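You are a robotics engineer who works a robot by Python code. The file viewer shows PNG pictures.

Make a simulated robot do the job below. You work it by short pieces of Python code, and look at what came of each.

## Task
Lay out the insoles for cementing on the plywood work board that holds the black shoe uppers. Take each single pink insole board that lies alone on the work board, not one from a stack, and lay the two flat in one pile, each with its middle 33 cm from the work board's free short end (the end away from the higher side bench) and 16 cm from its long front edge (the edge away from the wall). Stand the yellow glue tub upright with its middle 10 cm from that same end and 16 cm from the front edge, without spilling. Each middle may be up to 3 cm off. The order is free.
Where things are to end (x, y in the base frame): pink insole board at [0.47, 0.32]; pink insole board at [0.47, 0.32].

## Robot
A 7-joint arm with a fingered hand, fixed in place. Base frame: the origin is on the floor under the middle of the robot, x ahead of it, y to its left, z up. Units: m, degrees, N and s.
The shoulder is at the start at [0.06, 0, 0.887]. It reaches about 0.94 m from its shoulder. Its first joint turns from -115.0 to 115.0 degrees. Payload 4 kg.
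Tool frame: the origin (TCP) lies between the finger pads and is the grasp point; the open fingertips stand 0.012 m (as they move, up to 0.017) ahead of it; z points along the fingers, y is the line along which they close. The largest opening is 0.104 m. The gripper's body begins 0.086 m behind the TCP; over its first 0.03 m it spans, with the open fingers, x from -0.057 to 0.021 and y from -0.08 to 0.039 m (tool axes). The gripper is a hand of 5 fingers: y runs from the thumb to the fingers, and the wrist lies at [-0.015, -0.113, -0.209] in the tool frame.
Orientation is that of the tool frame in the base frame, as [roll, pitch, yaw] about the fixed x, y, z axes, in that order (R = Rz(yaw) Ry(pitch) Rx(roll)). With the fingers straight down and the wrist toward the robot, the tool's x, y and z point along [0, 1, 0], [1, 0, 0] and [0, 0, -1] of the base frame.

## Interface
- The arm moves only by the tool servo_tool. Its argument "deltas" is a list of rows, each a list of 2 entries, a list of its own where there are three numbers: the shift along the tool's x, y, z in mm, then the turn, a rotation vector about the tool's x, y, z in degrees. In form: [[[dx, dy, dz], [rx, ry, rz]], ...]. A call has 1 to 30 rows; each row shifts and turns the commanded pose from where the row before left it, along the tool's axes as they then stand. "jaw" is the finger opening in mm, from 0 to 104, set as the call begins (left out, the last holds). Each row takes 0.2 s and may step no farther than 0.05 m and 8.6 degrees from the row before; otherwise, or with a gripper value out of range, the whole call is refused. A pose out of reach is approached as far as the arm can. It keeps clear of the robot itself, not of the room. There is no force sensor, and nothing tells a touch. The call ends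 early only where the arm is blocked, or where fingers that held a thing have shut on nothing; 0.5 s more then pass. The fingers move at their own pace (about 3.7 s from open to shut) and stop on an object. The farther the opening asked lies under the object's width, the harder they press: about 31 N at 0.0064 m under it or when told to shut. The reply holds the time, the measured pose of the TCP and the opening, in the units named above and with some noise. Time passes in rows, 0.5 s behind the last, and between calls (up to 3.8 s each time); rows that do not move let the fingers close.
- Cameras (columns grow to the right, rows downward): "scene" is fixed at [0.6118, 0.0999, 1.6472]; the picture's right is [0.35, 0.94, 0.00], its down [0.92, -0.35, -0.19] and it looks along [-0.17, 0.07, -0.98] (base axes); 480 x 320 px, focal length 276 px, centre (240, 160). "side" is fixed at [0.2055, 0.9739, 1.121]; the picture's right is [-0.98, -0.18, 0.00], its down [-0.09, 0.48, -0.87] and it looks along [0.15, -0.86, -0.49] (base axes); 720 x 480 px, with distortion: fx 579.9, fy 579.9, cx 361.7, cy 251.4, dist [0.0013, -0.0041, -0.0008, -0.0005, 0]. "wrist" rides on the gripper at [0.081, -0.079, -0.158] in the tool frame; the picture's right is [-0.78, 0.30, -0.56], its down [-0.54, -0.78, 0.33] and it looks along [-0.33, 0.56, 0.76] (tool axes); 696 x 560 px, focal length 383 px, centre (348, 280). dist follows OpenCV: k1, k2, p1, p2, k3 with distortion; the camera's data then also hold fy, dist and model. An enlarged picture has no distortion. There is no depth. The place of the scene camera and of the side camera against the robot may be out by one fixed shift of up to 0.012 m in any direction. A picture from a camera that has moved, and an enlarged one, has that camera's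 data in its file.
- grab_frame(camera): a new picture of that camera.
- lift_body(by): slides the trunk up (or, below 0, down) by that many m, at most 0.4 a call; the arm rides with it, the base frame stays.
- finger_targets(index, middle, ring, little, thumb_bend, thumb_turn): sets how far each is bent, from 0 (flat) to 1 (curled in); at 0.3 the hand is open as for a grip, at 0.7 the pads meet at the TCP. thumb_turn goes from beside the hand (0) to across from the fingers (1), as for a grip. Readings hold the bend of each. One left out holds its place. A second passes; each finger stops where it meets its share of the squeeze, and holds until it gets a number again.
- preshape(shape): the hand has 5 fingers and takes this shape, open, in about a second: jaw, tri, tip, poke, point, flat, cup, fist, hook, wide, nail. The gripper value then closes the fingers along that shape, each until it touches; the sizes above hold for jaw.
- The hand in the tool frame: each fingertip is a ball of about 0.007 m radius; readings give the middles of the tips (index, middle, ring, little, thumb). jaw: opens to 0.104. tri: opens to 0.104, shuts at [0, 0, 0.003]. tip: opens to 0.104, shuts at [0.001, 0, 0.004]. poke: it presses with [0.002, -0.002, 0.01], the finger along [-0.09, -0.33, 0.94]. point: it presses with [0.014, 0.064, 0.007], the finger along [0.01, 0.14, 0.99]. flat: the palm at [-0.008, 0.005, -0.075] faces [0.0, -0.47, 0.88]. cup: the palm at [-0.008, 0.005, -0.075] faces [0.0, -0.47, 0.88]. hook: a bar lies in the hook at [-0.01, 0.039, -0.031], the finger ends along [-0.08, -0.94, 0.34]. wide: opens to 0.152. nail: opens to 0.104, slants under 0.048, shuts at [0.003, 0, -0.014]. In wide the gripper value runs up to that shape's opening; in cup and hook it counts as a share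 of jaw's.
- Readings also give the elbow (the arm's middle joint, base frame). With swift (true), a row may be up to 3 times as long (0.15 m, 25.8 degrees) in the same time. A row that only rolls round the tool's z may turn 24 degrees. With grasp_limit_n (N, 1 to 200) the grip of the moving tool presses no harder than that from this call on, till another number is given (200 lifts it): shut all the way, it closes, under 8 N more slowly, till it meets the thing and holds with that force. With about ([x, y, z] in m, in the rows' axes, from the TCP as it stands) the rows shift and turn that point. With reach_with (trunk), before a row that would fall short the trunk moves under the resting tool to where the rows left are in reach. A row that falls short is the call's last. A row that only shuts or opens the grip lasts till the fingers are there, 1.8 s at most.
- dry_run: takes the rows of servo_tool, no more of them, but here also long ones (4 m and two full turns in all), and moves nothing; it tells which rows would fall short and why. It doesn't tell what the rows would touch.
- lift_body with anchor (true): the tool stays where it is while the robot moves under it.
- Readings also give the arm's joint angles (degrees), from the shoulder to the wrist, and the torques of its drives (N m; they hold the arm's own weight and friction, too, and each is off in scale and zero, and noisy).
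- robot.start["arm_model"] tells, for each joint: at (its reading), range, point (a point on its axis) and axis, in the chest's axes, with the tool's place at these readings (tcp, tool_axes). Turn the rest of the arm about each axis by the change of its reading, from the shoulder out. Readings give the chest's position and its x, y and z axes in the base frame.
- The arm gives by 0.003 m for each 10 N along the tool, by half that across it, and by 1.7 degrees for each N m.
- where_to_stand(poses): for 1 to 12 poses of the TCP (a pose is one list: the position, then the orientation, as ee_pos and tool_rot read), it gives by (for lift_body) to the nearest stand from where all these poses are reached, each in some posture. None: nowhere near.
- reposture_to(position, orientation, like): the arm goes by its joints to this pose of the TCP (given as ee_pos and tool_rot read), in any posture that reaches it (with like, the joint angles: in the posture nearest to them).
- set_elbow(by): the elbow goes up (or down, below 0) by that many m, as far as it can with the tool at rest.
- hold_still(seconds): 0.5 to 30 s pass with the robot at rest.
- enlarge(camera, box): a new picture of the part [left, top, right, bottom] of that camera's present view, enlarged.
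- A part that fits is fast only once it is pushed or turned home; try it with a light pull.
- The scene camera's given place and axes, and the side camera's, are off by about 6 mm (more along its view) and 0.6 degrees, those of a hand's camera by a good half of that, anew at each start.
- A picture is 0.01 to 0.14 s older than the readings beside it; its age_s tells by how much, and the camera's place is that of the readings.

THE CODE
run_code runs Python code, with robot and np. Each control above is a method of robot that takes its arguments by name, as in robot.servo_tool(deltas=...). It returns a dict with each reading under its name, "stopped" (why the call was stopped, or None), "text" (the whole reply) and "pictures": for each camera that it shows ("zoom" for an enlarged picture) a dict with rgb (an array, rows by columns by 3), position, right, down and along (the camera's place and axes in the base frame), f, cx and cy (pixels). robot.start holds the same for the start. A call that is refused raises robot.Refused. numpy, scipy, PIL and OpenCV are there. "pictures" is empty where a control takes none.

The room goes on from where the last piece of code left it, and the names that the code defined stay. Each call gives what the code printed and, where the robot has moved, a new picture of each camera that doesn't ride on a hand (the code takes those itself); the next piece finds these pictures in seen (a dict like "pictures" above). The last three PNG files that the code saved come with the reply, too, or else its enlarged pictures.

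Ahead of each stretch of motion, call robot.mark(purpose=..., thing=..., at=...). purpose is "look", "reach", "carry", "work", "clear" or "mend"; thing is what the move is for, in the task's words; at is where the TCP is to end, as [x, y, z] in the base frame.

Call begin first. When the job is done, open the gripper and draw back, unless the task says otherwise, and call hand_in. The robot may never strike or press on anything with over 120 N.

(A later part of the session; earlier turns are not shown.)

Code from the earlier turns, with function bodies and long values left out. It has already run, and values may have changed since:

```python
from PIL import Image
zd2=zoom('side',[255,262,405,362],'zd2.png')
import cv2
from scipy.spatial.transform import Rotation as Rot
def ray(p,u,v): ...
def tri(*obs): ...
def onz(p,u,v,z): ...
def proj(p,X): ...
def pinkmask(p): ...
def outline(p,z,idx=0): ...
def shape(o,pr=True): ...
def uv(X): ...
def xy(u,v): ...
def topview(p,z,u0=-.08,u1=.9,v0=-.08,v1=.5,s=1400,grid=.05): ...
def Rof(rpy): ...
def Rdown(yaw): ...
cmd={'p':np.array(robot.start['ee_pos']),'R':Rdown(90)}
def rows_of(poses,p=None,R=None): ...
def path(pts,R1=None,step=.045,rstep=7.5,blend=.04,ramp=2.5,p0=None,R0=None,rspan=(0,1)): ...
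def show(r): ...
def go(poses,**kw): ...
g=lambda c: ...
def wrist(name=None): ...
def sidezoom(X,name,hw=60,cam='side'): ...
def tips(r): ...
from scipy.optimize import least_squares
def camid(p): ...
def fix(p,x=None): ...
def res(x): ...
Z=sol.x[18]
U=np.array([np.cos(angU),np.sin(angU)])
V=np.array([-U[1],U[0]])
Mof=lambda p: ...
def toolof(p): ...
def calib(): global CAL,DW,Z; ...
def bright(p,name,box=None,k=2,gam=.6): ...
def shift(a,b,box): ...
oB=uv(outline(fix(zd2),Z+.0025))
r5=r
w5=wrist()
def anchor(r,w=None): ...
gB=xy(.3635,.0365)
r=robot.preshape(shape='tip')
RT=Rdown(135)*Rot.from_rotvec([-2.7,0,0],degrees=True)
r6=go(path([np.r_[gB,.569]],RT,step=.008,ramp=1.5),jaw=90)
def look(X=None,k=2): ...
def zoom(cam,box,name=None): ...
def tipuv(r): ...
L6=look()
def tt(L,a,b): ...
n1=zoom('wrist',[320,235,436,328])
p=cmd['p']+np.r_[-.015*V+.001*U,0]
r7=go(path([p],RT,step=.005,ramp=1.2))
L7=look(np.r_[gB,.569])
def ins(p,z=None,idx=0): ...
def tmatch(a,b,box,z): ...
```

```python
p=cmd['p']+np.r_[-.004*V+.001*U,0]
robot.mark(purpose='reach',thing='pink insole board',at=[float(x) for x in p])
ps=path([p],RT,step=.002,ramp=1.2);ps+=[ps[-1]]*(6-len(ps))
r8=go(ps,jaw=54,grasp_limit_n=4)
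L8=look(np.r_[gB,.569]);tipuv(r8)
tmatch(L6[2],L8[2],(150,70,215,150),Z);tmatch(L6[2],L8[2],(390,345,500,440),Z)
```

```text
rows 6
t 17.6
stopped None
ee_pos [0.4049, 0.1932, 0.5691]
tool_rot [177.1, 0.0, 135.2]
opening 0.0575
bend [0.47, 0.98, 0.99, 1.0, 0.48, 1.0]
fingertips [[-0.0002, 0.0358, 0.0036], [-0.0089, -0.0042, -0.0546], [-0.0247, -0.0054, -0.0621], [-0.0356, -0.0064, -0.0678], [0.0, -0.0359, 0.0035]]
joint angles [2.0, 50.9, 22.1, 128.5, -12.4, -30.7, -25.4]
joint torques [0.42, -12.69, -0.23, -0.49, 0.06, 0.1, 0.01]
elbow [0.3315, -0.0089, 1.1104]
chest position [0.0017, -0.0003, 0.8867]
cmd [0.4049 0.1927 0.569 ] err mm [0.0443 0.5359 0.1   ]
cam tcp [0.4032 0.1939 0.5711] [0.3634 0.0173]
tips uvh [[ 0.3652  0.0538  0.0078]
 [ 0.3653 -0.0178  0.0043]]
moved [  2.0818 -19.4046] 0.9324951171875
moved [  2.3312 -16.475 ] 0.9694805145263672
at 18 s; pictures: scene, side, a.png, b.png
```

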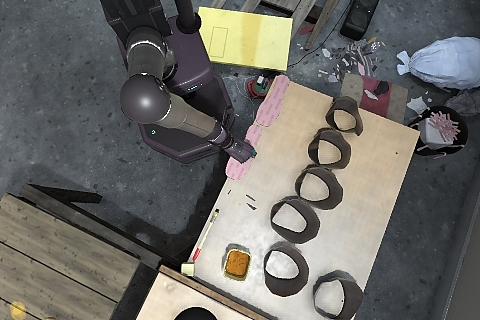

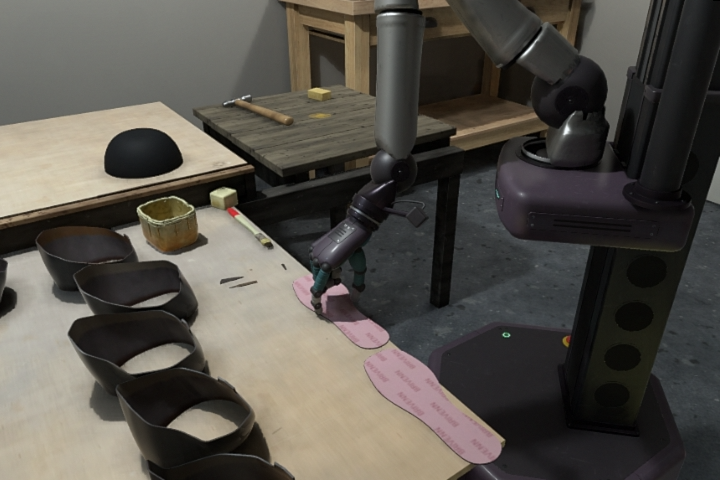

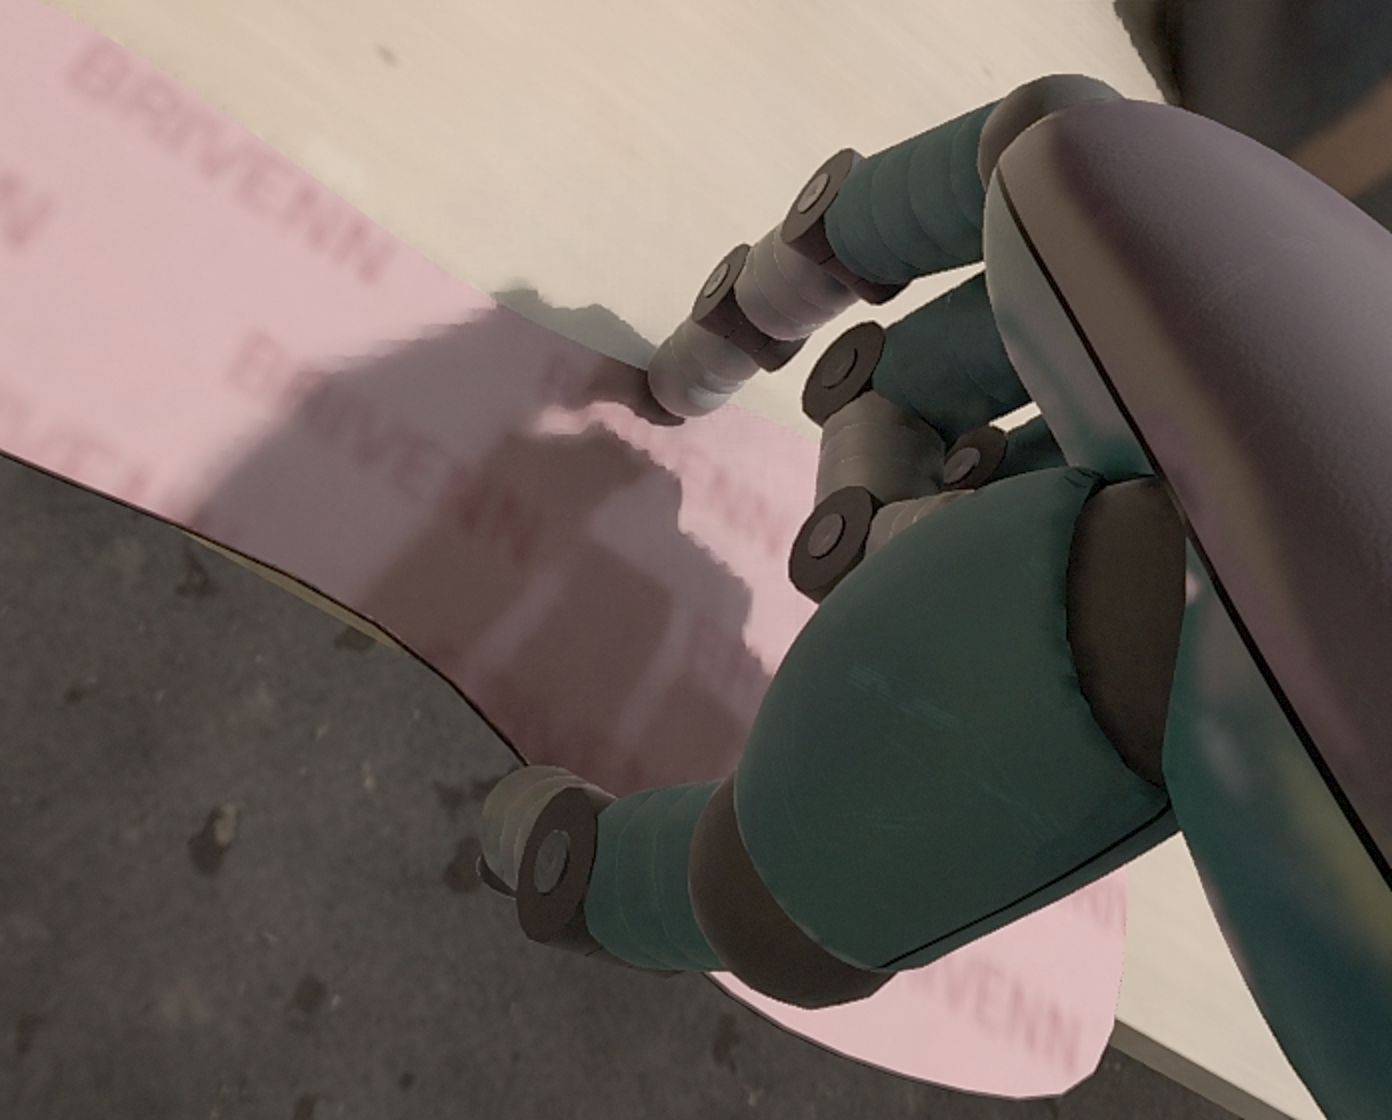

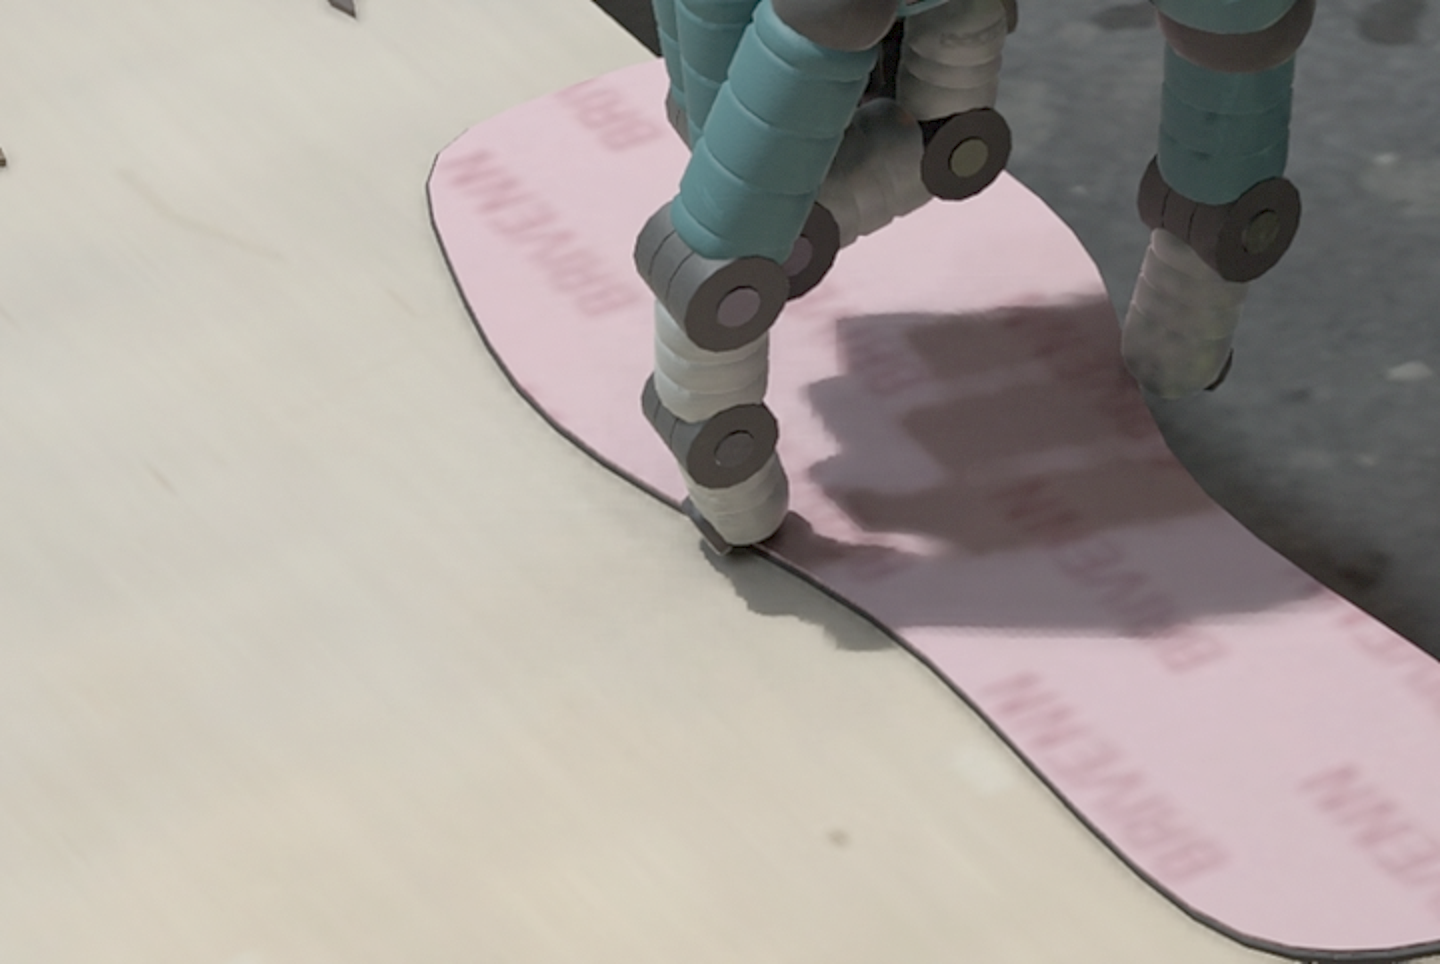

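```python
tt(L8,(688,377),(745,501));tt(L8,(540,820),(1175,348))
n1=zoom('wrist',[320,250,436,343]);bright(n1,'a.png',gam=.7)
bright(L8[2],'b.png',(290,100,660,320),4)
q=fix(L8[0]);im=topview(q,Z+.0025,.22,.5,-.05,.09,4500,.01)
for u,v in oB[::6]+[.002,-.018]:cv2.circle(im,(int((u-.22)*4500),int((.09-v)*4500)),1,(255,255,0),-1)
Image.fromarray(im).save('c.png')
```

```text
[0.3635 0.0542] 0.0079 [0.0006, 0.0006]
[ 0.3635 -0.0174] 0.0057 [0.0004, 0.0004]
at 18 s; pictures: a.png, b.png, c.png
```

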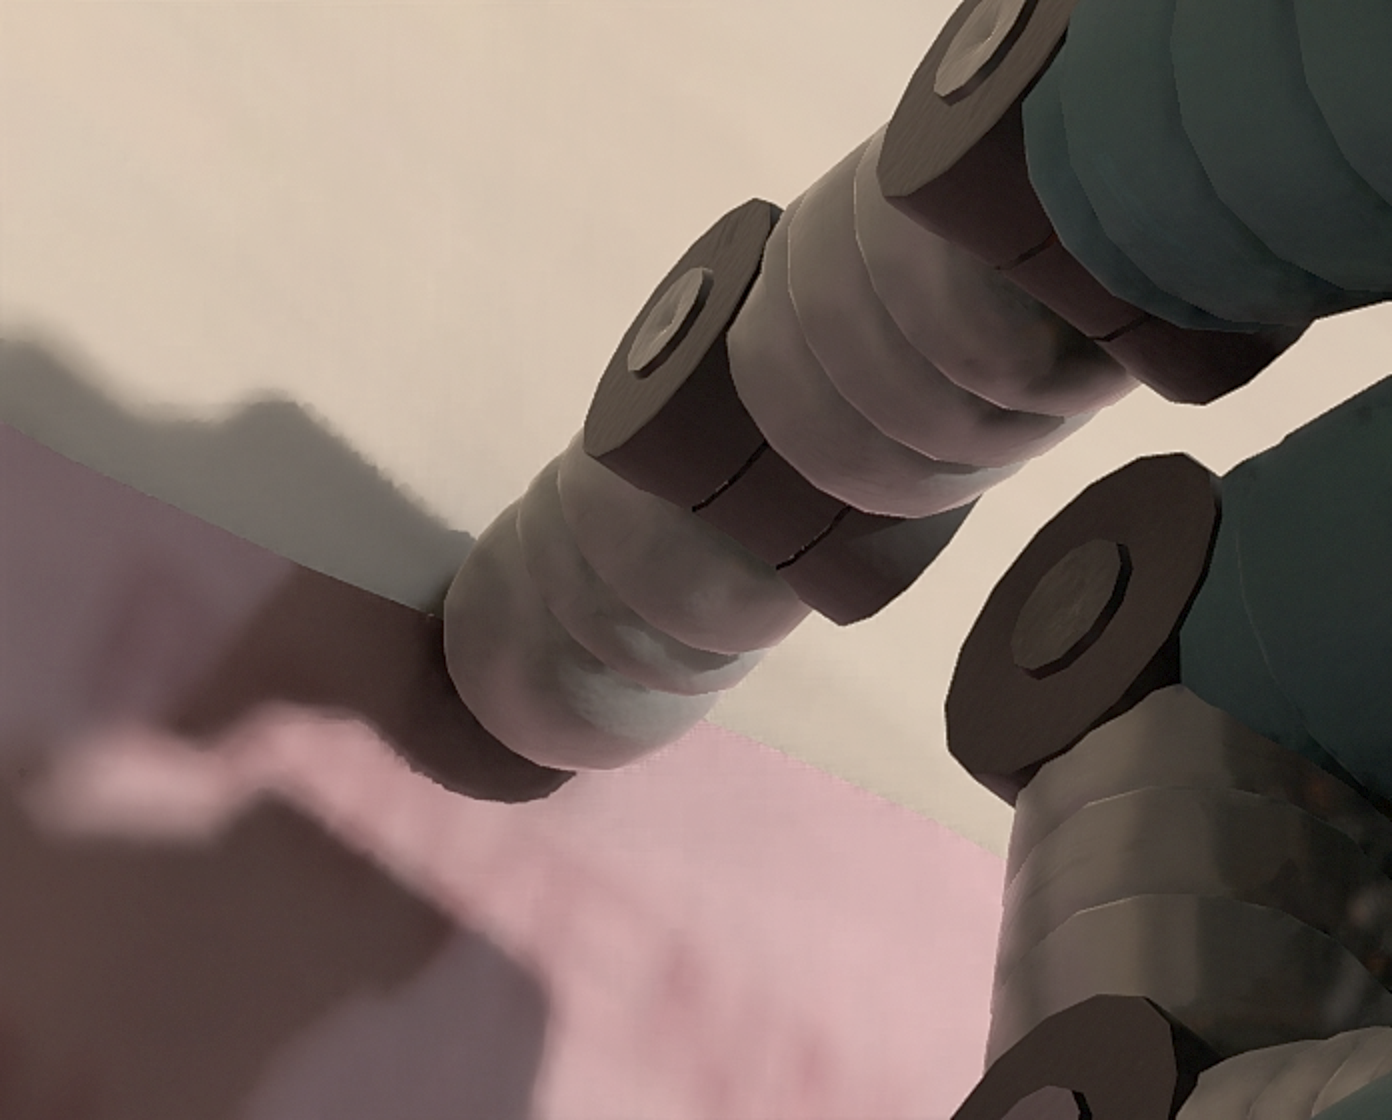

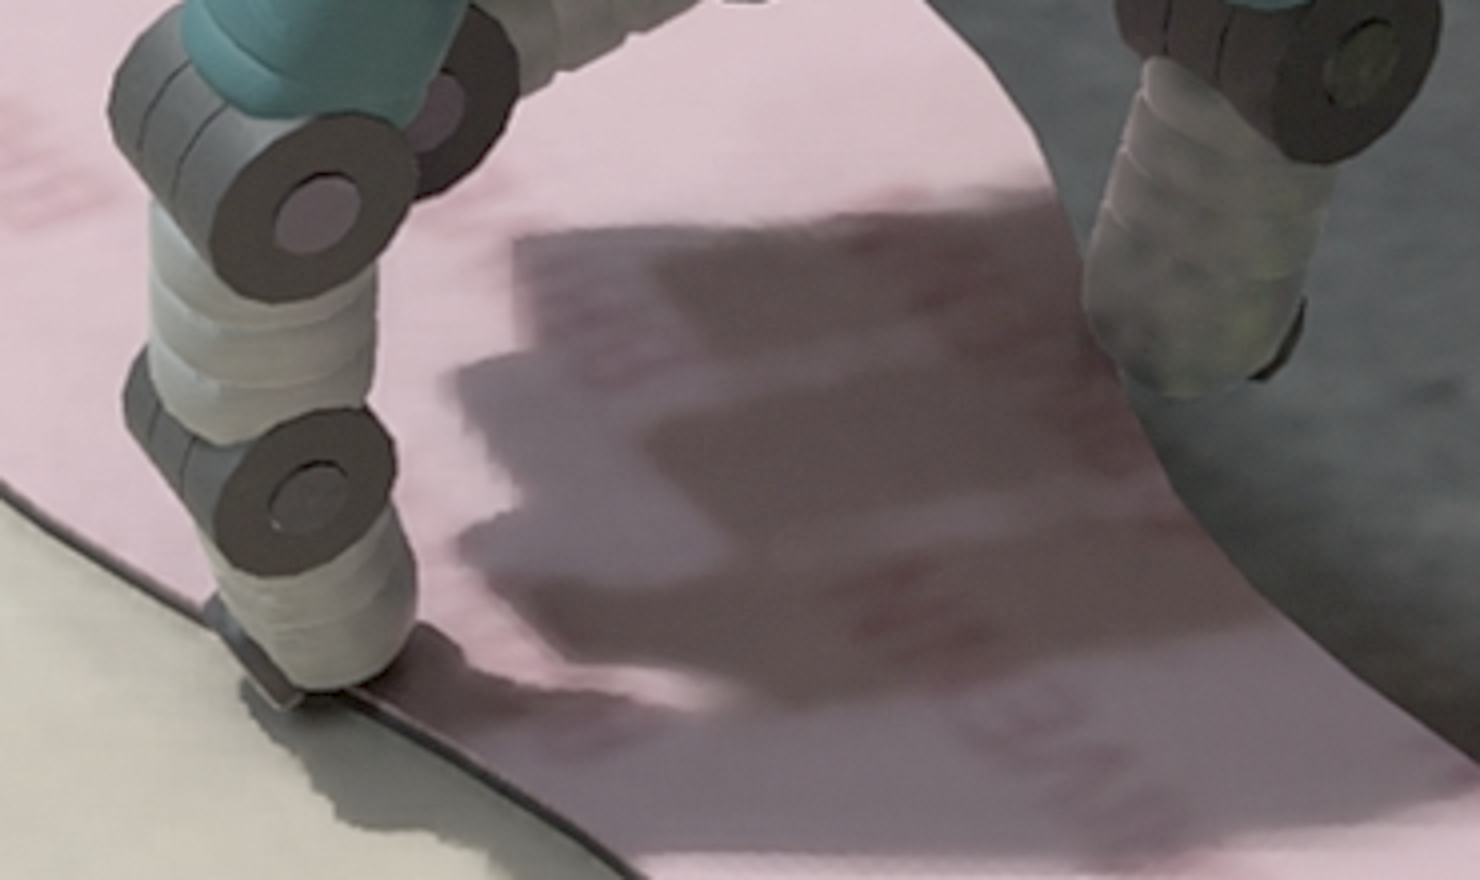

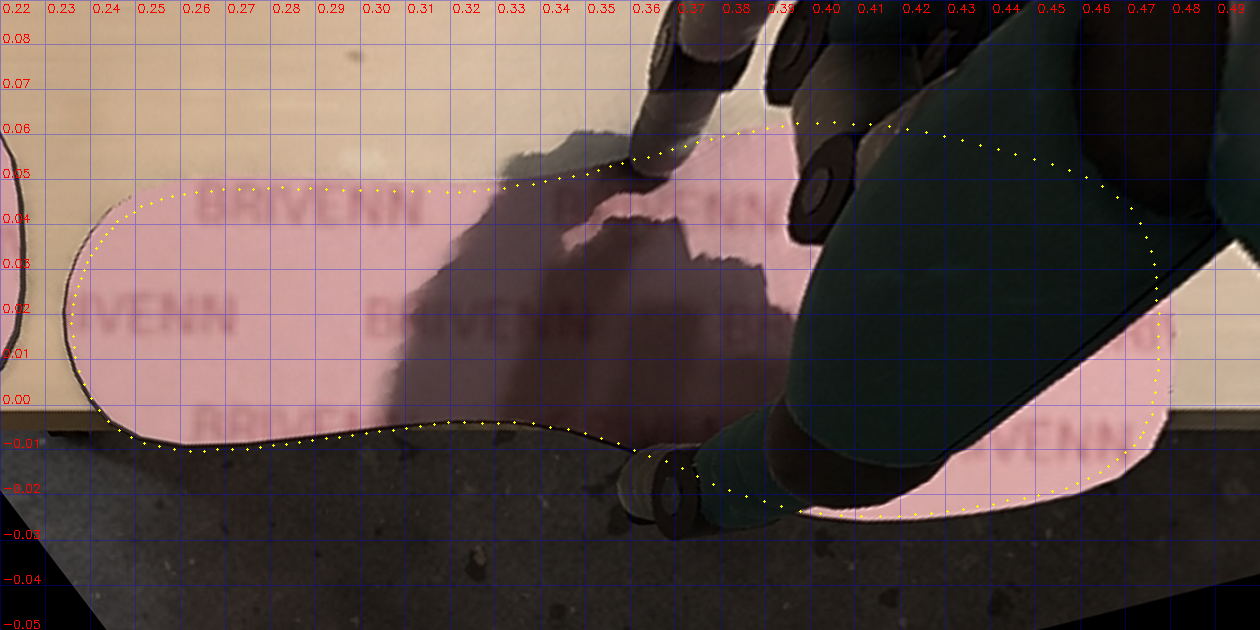

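```python
def about(pt,rotvec,p=None,R=None):
    p=cmd['p'] if p is None else p;R=cmd['R'] if R is None else R
    R2=R*Rot.from_rotvec(rotvec,degrees=True);return p+R.apply(pt)-R2.apply(pt),R2
p,R2=about([0,.036,.01],[-2.5,0,0])
ps=path([p],R2,step=.002,rstep=1.3,ramp=1);ps+=[ps[-1]]*(4-len(ps))
r9=go(ps,jaw=42,grasp_limit_n=5)
L9=look(np.r_[gB,.569]);tipuv(r9)
tmatch(L6[2],L9[2],(150,70,215,150),Z);tmatch(L6[2],L9[2],(390,345,500,440),Z)
bright(L9[2],'c.png',(290,100,660,320),4)
```

```text
rows 4
t 18.4
stopped None
ee_pos [0.4029, 0.193, 0.5685]
tool_rot [174.8, -0.2, 135.3]
opening 0.0579
bend [0.47, 0.99, 1.0, 1.0, 0.48, 1.0]
fingertips [[-0.0007, 0.036, 0.0036], [-0.0085, -0.0026, -0.0571], [-0.0247, -0.0046, -0.0645], [-0.0366, -0.0059, -0.0689], [0.0, -0.0359, 0.0035]]
joint angles [3.6, 52.4, 22.6, 129.3, -14.6, -34.3, -25.5]
joint torques [0.22, -12.5, 0.66, -0.54, -0.12, -0.36, 0.05]
elbow [0.3382, -0.0165, 1.0992]
chest position [0.0017, -0.0005, 0.8867]
cmd [0.4046 0.1924 0.5674] err mm [-1.7245  0.5672  1.097 ]
cam tcp [0.4022 0.1946 0.5702] [0.3623 0.017 ]
tips uvh [[ 0.3644  0.0525  0.0087]
 [ 0.364  -0.0191  0.0023]]
moved [  2.723  -20.4424] 0.9851884245872498
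moved [  3.2868 -17.4008] 0.9736929535865784
at 18 s; pictures: scene, side, a.png, b.png, c.png
```

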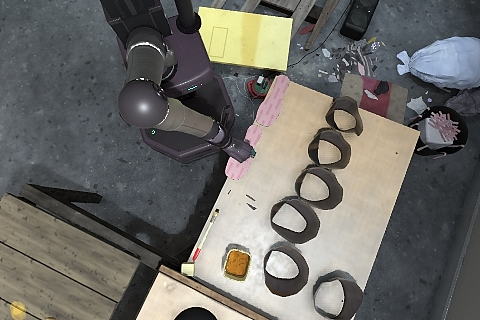

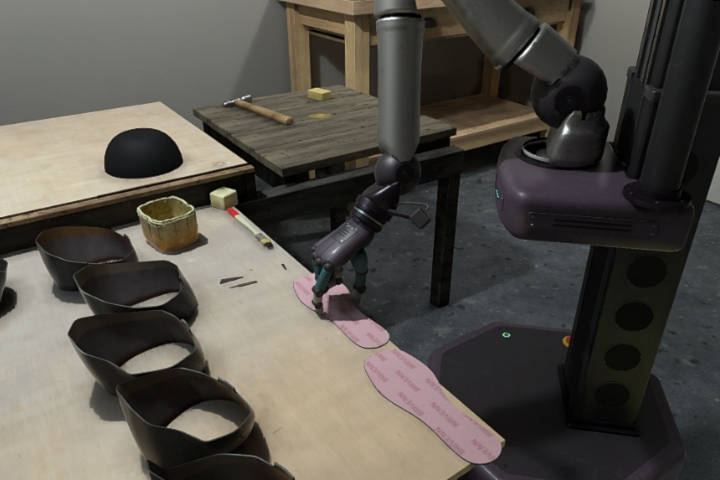

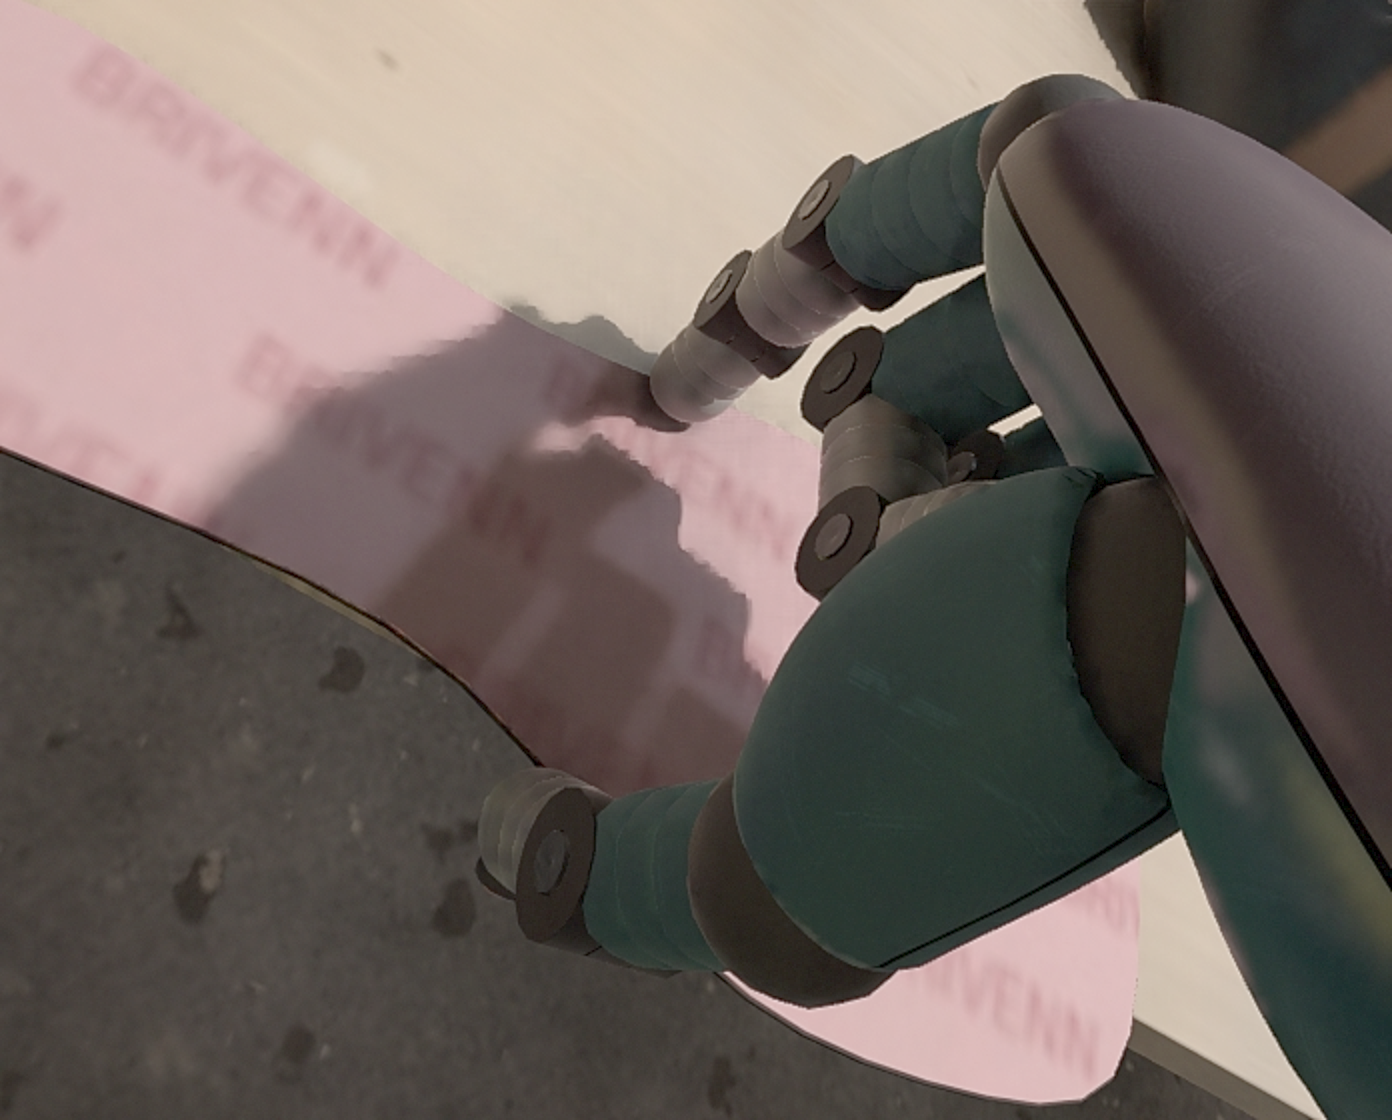

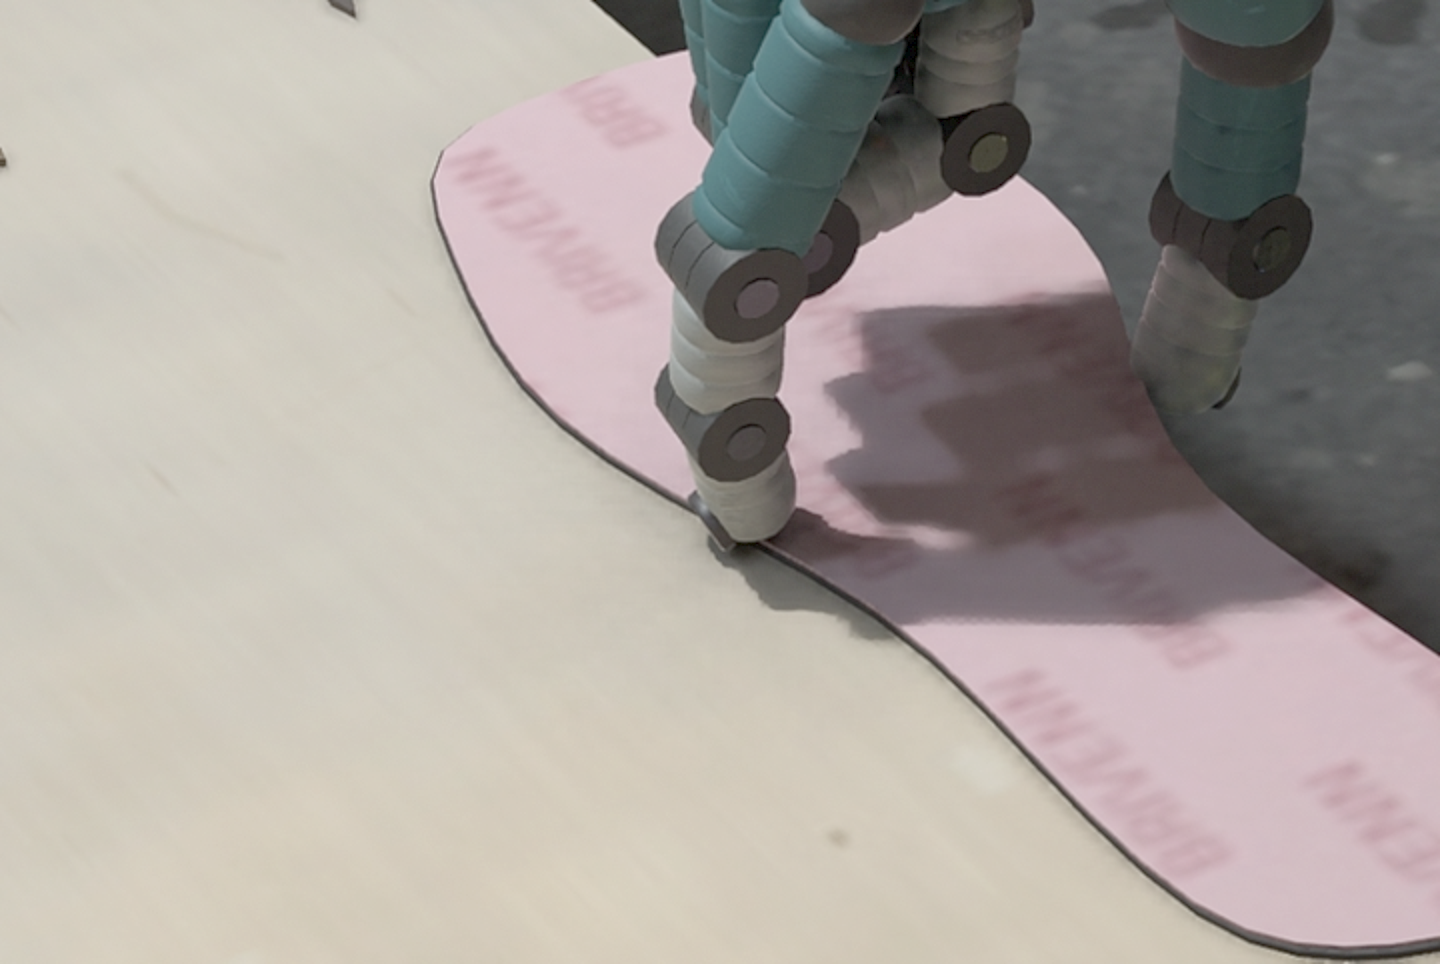

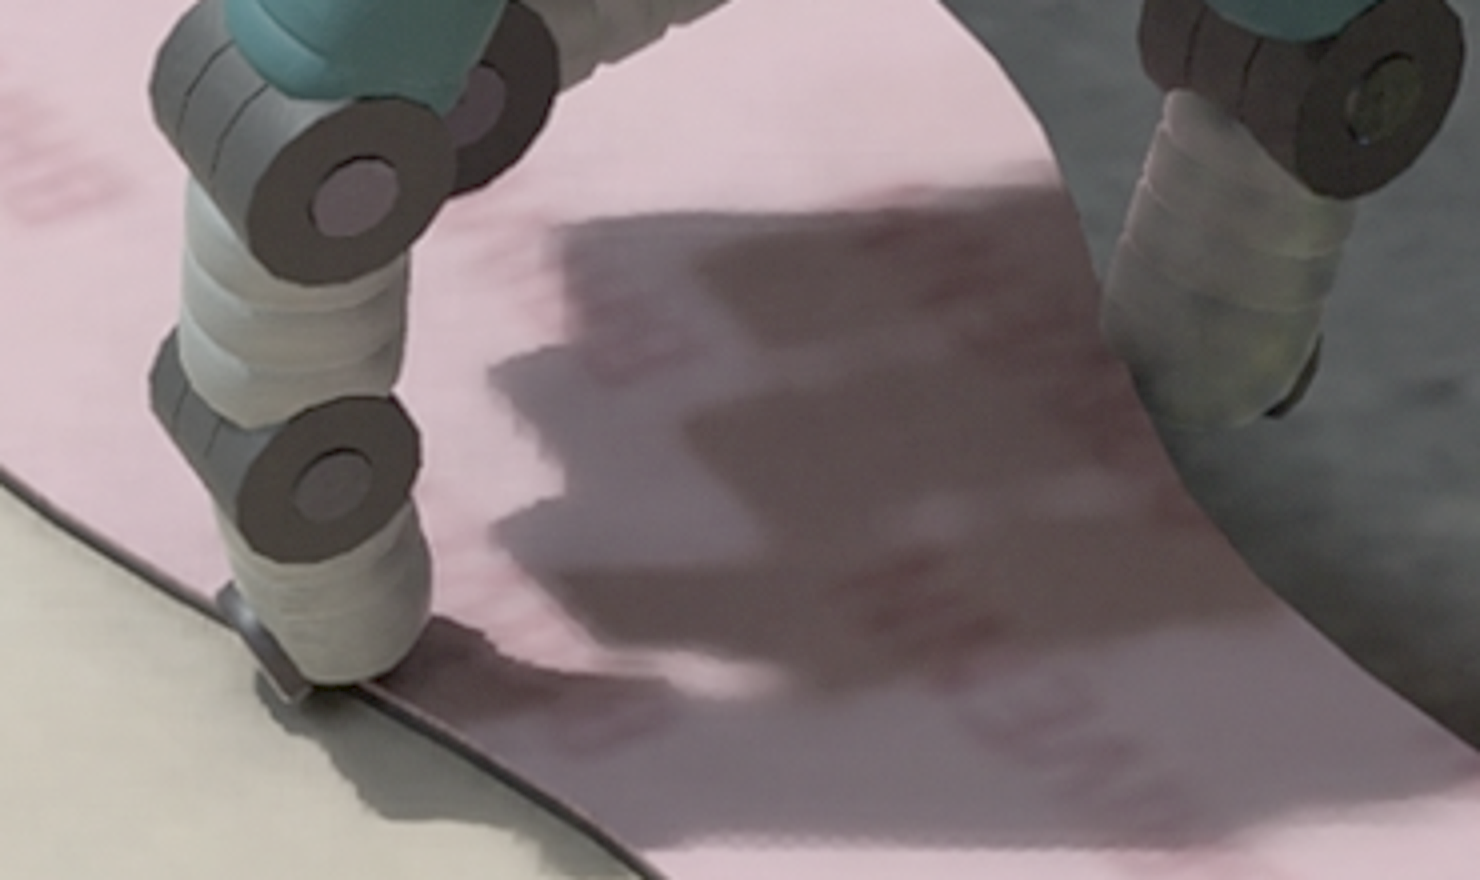

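```python
robot.mark(purpose='carry',thing='pink insole board',at=[.473,.32,.57])
p=cmd['p'].copy();R2=cmd['R']
r10=go([(p+[0,0,h],R2) for h in(.003,.009,.016)])
L10=look(np.r_[gB,.569]);tipuv(r10)
zoom('side',[255,240,435,360],'c.png');
```

```text
rows 3
t 19.4
stopped stopped in row 3: the held thing left the tool; the commanded pose is now the measured one
ee_pos [0.4016, 0.1925, 0.5835]
tool_rot [175.1, -0.2, 135.4]
opening 0.0416
bend [0.57, 0.98, 1.0, 1.0, 0.54, 1.0]
fingertips [[0.0009, 0.0248, 0.0027], [-0.0088, -0.0041, -0.0543], [-0.0247, -0.0063, -0.0613], [-0.037, -0.0067, -0.0681], [0.0005, -0.0274, 0.0021]]
joint angles [4.2, 49.2, 23.6, 130.4, -14.3, -32.1, -24.5]
joint torques [0.25, -13.91, 1.58, -2.09, -0.06, -0.73, 0.17]
elbow [0.3238, -0.0185, 1.1169]
chest position [0.0017, -0.0004, 0.8866]
cmd [0.4046 0.1924 0.5834] err mm [-3.0245  0.0672  0.097 ]
t: 19.4
ee_pos: [0.4016, 0.1925, 0.5835]
tool_rot: [175.1, -0.2, 135.4]
opening: 0.0416
shape: tip
bend: [0.57, 0.98, 1.0, 1.0, 0.54, 1.0]
fingertips: [[0.0009, 0.0248, 0.0027], [-0.0088, -0.0041, -0.0543], [-0.0247, -0.0063, -0.0613], [-0.037, -0.0067, -0.0681], [0.0005, -0.0274, 0.0021]]
joint angles: [4.2, 49.2, 23.6, 130.4, -14.3, -32.1, -24.5]
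joint torques: [0.25, -13.91, 1.58, -2.09, -0.06, -0.73, 0.17]
elbow: [0.3238, -0.0185, 1.1169]
joints allow a turn about the tool's z of: [360.0, -220.0]
trunk travel left (down, up): [-0.467, 0.523]
chest position: [0.0017, -0.0004, 0.8866]
chest axes: [[1.0, 0.0, -0.0013], [0.0, 1.0, -0.0008], [0.0013, 0.0008, 1.0]]
stopped in row 3: the held thing left the tool; the commanded pose is now the measured one
cam tcp [0.4015 0.1948 0.584 ] [0.3616 0.0166]
tips uvh [[ 0.3622  0.04    0.0235]
 [ 0.363  -0.012   0.0196]]
at 19 s; pictures: scene, side, a.png, b.png, c.png
```

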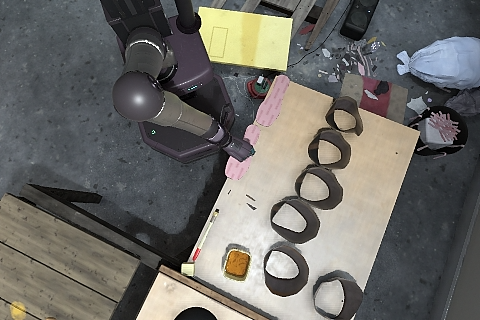

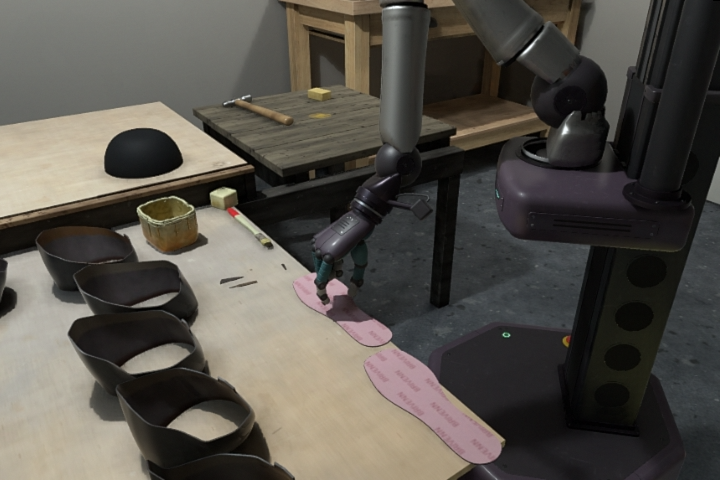

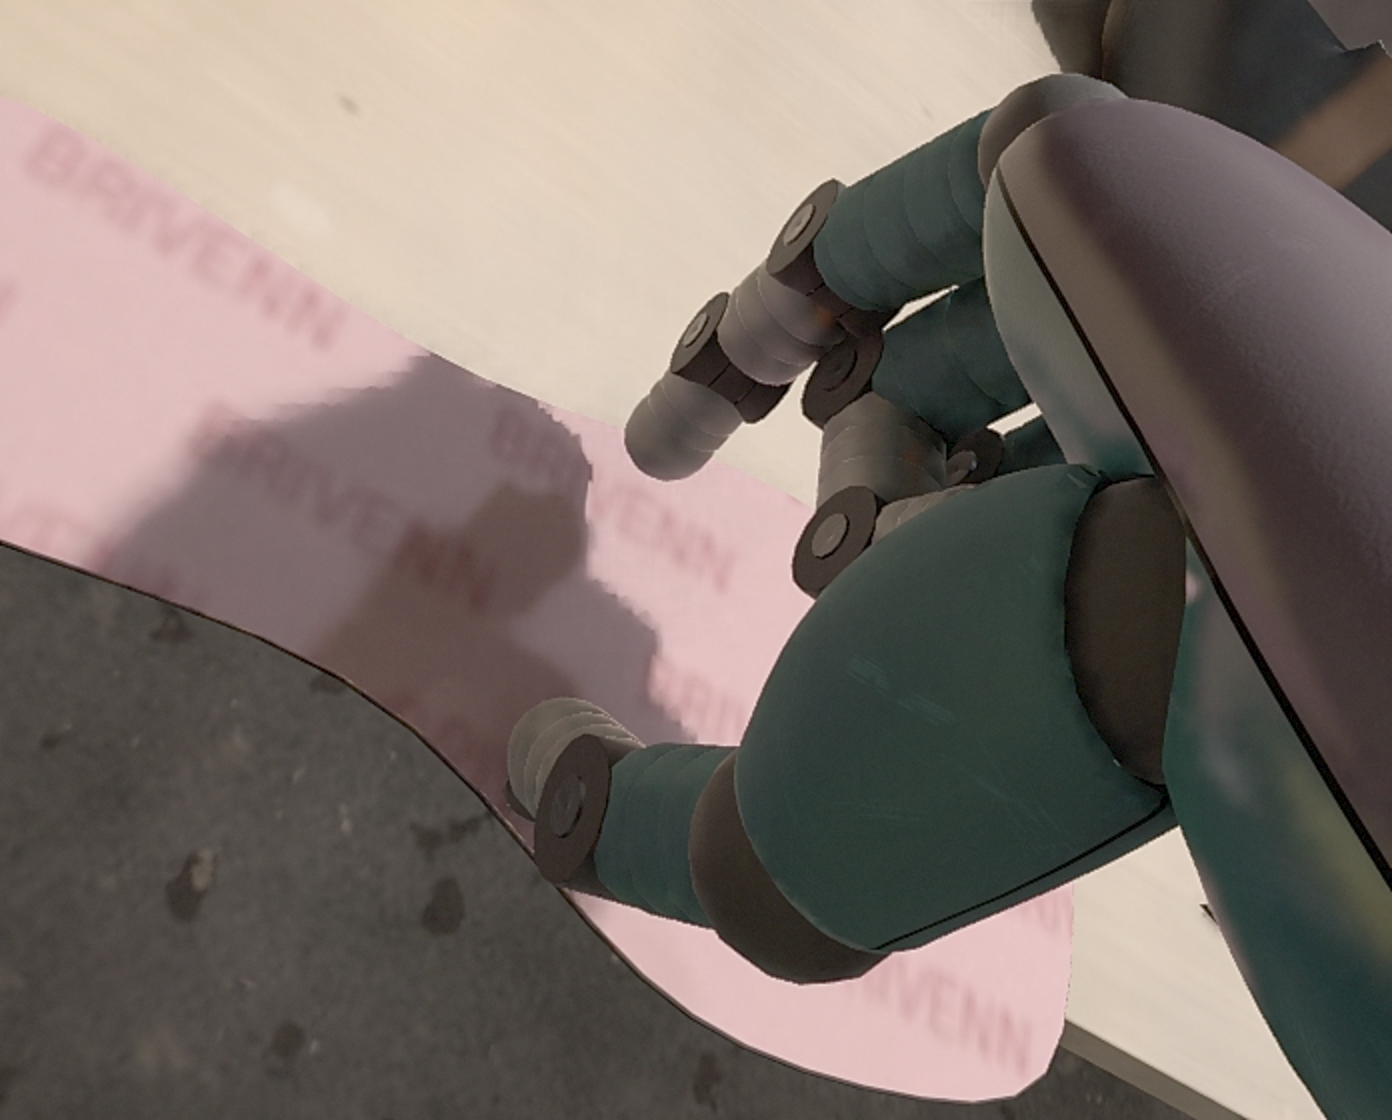

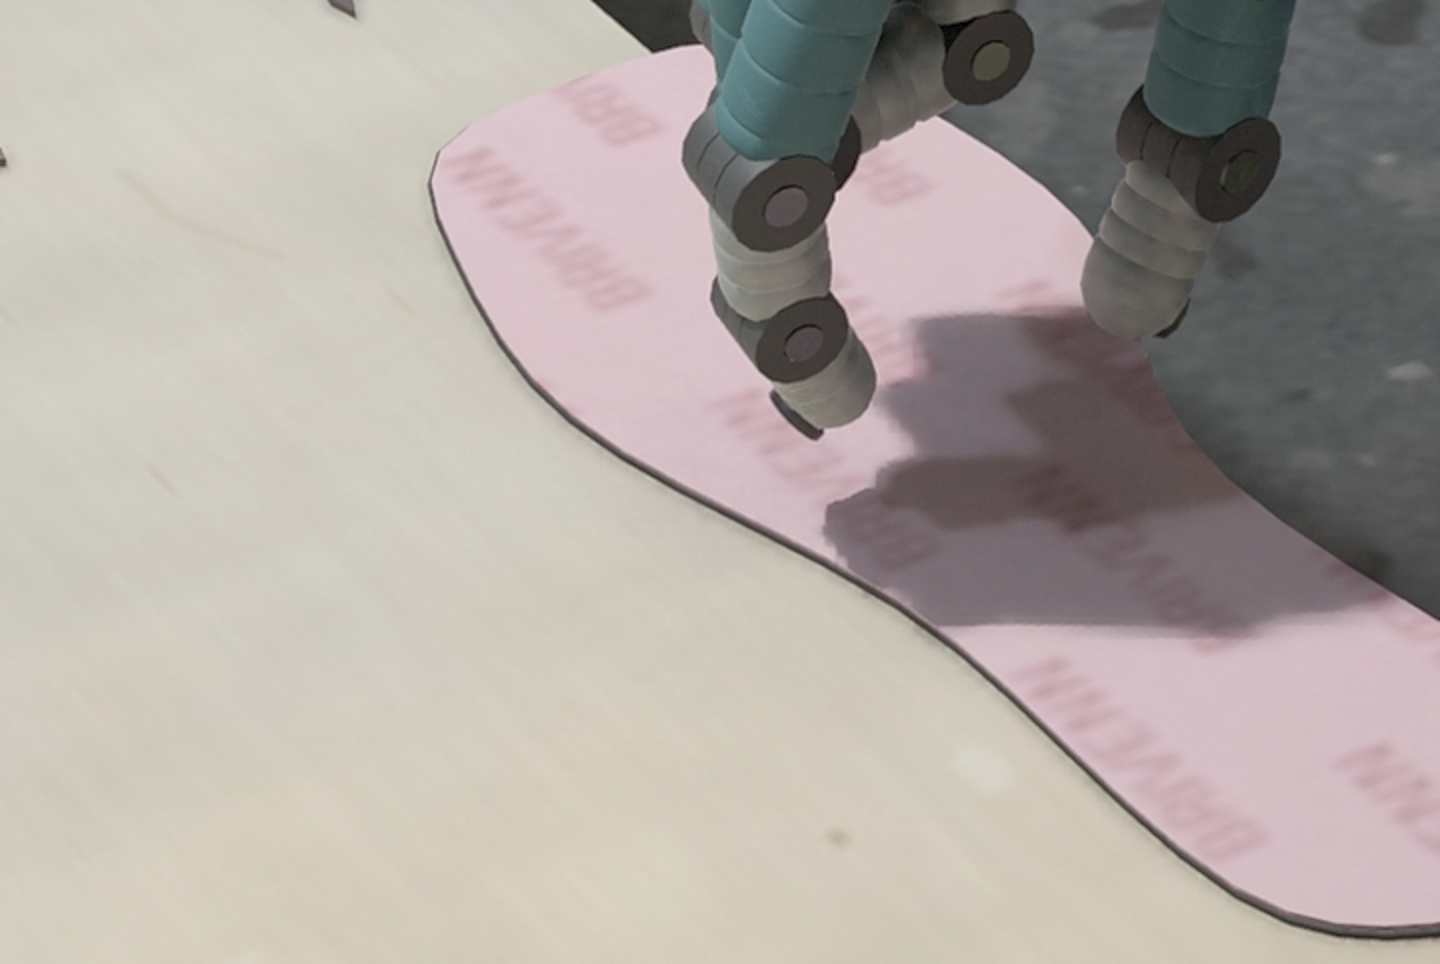

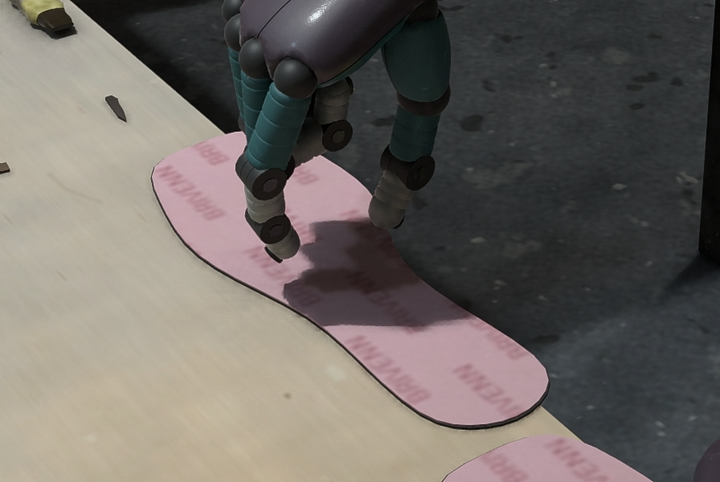

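```python
from scipy.spatial import cKDTree
anchor(r10,L10[0]);cmd['R']=Rof(r10['tool_rot'])
o=outline(fix(zd2),Z+.0025);c,a,s,t=shape(o,False);MODEL=np.c_[s,t]/1000
def place2(m,c,a): return c+m@np.array([[np.cos(a),np.sin(a)],[-np.sin(a),np.cos(a)]])
def alledges(p,z):
    m=cv2.morphologyEx(pinkmask(p),cv2.MORPH_OPEN,np.ones((3,3)))
    cs,_=cv2.findContours(m,cv2.RETR_LIST,cv2.CHAIN_APPROX_NONE)
    return np.array([onz(p,u+.5,v+.5,z)[:2] for c in cs if len(c)>80 for u,v in c[:,0,:]])
def icp(p,c,a,z=None,name=None):
    z=Z+.0025 if z is None else z;q=fix(p);E=cKDTree(alledges(q,z));x=np.r_[c,a]
    for fs in(.005,.002,.0007):
        sol=least_squares(lambda x:E.query(place2(MODEL[::4],x[:2],x[2]))[0],x,loss='cauchy',f_scale=fs,x_scale=[.001,.001,.01],diff_step=None);x=sol.x
    print('insole',x[:2],uv(x[:2]),np.degrees(x[2]),'inliers',(sol.fun<.001).mean())
    if name:
        im=p['rgb'].copy();m=place2(MODEL[::10],x[:2],x[2])
        for u,v in proj(q,np.c_[m,np.full(len(m),z)]):cv2.circle(im,(int(u),int(v)),1,(0,255,0),-1)
        Image.fromarray(im).save(name)
    return x[:2],x[2]
zz=zoom('side',[255,240,435,360]);cB,aB=icp(zz,xy(.369,.016),np.radians(-45),name='a.png')
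H=cv2.convexHull((MODEL*1000).astype(np.float32))[:,0];e=np.roll(H,-1,0)-H;k=np.argsort(-np.linalg.norm(e,axis=1))[:2];print(H[k],e[k])
def Rh(yaw,al): return Rdown(yaw)*Rot.from_rotvec([-(90-al),0,0],degrees=True)
def tcp_for(thumb,R,op): return np.asarray(thumb)-R.apply([0,-(op/2000+.0075),.003])
for al in(45,50,60):
    R=Rh(142,al)
    for nm,th in(('B',np.r_[xy(.398,-.05),Z-.02]),('A',np.r_[xy(.147,-.05),Z-.02]),('A+.1',np.r_[xy(.25,-.05),Z-.02]),('place',np.r_[xy(.36,.09),Z+.01])):
        print(al,nm,robot.dry_run(deltas=rows_of([(tcp_for(th,R,40),R)]))['text'].split('\nfingertips')[0])
```

```text
insole [0.406  0.1897] [0.3684 0.0163] -44.93985526144944 inliers 0.7222222222222222
[[-105.1148  -31.1073]
 [  29.6194   43.3533]] [[ 138.4998  -12.0471]
 [-129.974   -16.2772]]
45 B every row is in reach
45 A would fall short: row 1 (row 1: the arm would meet the robot's body; short by 0.122 m and 22.0 degrees; the last pose is in reach with the trunk moved by 0.05 m; with reach_with the robot looks for a place from which the rows are in reach)
45 A+.1 would fall short: row 1 (row 1: the arm would meet the robot's body; short by 0.04 m and 12.0 degrees; another posture of the arm reaches the last pose; with reach_with the robot looks for a place from which the rows are in reach)
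45 place every row is in reach
50 B every row is in reach
50 A would fall short: row 1 (row 1: the arm would meet the robot's body; short by 0.118 m and 19.0 degrees; the last pose is in reach with the trunk moved by 0.05 m; with reach_with the robot looks for a place from which the rows are in reach)
50 A+.1 would fall short: row 1 (row 1: the arm would meet the robot's body; short by 0.039 m and 11.0 degrees; another posture of the arm reaches the last pose; with reach_with the robot looks for a place from which the rows are in reach)
50 place every row is in reach
60 B every row is in reach
60 A would fall short: row 1 (row 1: the arm would meet the robot's body; short by 0.107 m and 12.0 degrees; the last pose is in reach with the trunk moved by 0.1 m; with reach_with the robot looks for a place from which the rows are in reach)
60 A+.1 would fall short: row 1 (row 1: the arm would meet the robot's body; short by 0.029 m and 6.0 degrees; the last pose is in reach with the trunk moved by 0.05 m; with reach_with the robot looks for a place from which the rows are in reach)
60 place every row is in reach
at 19 s; pictures: scene, side, a.png
```

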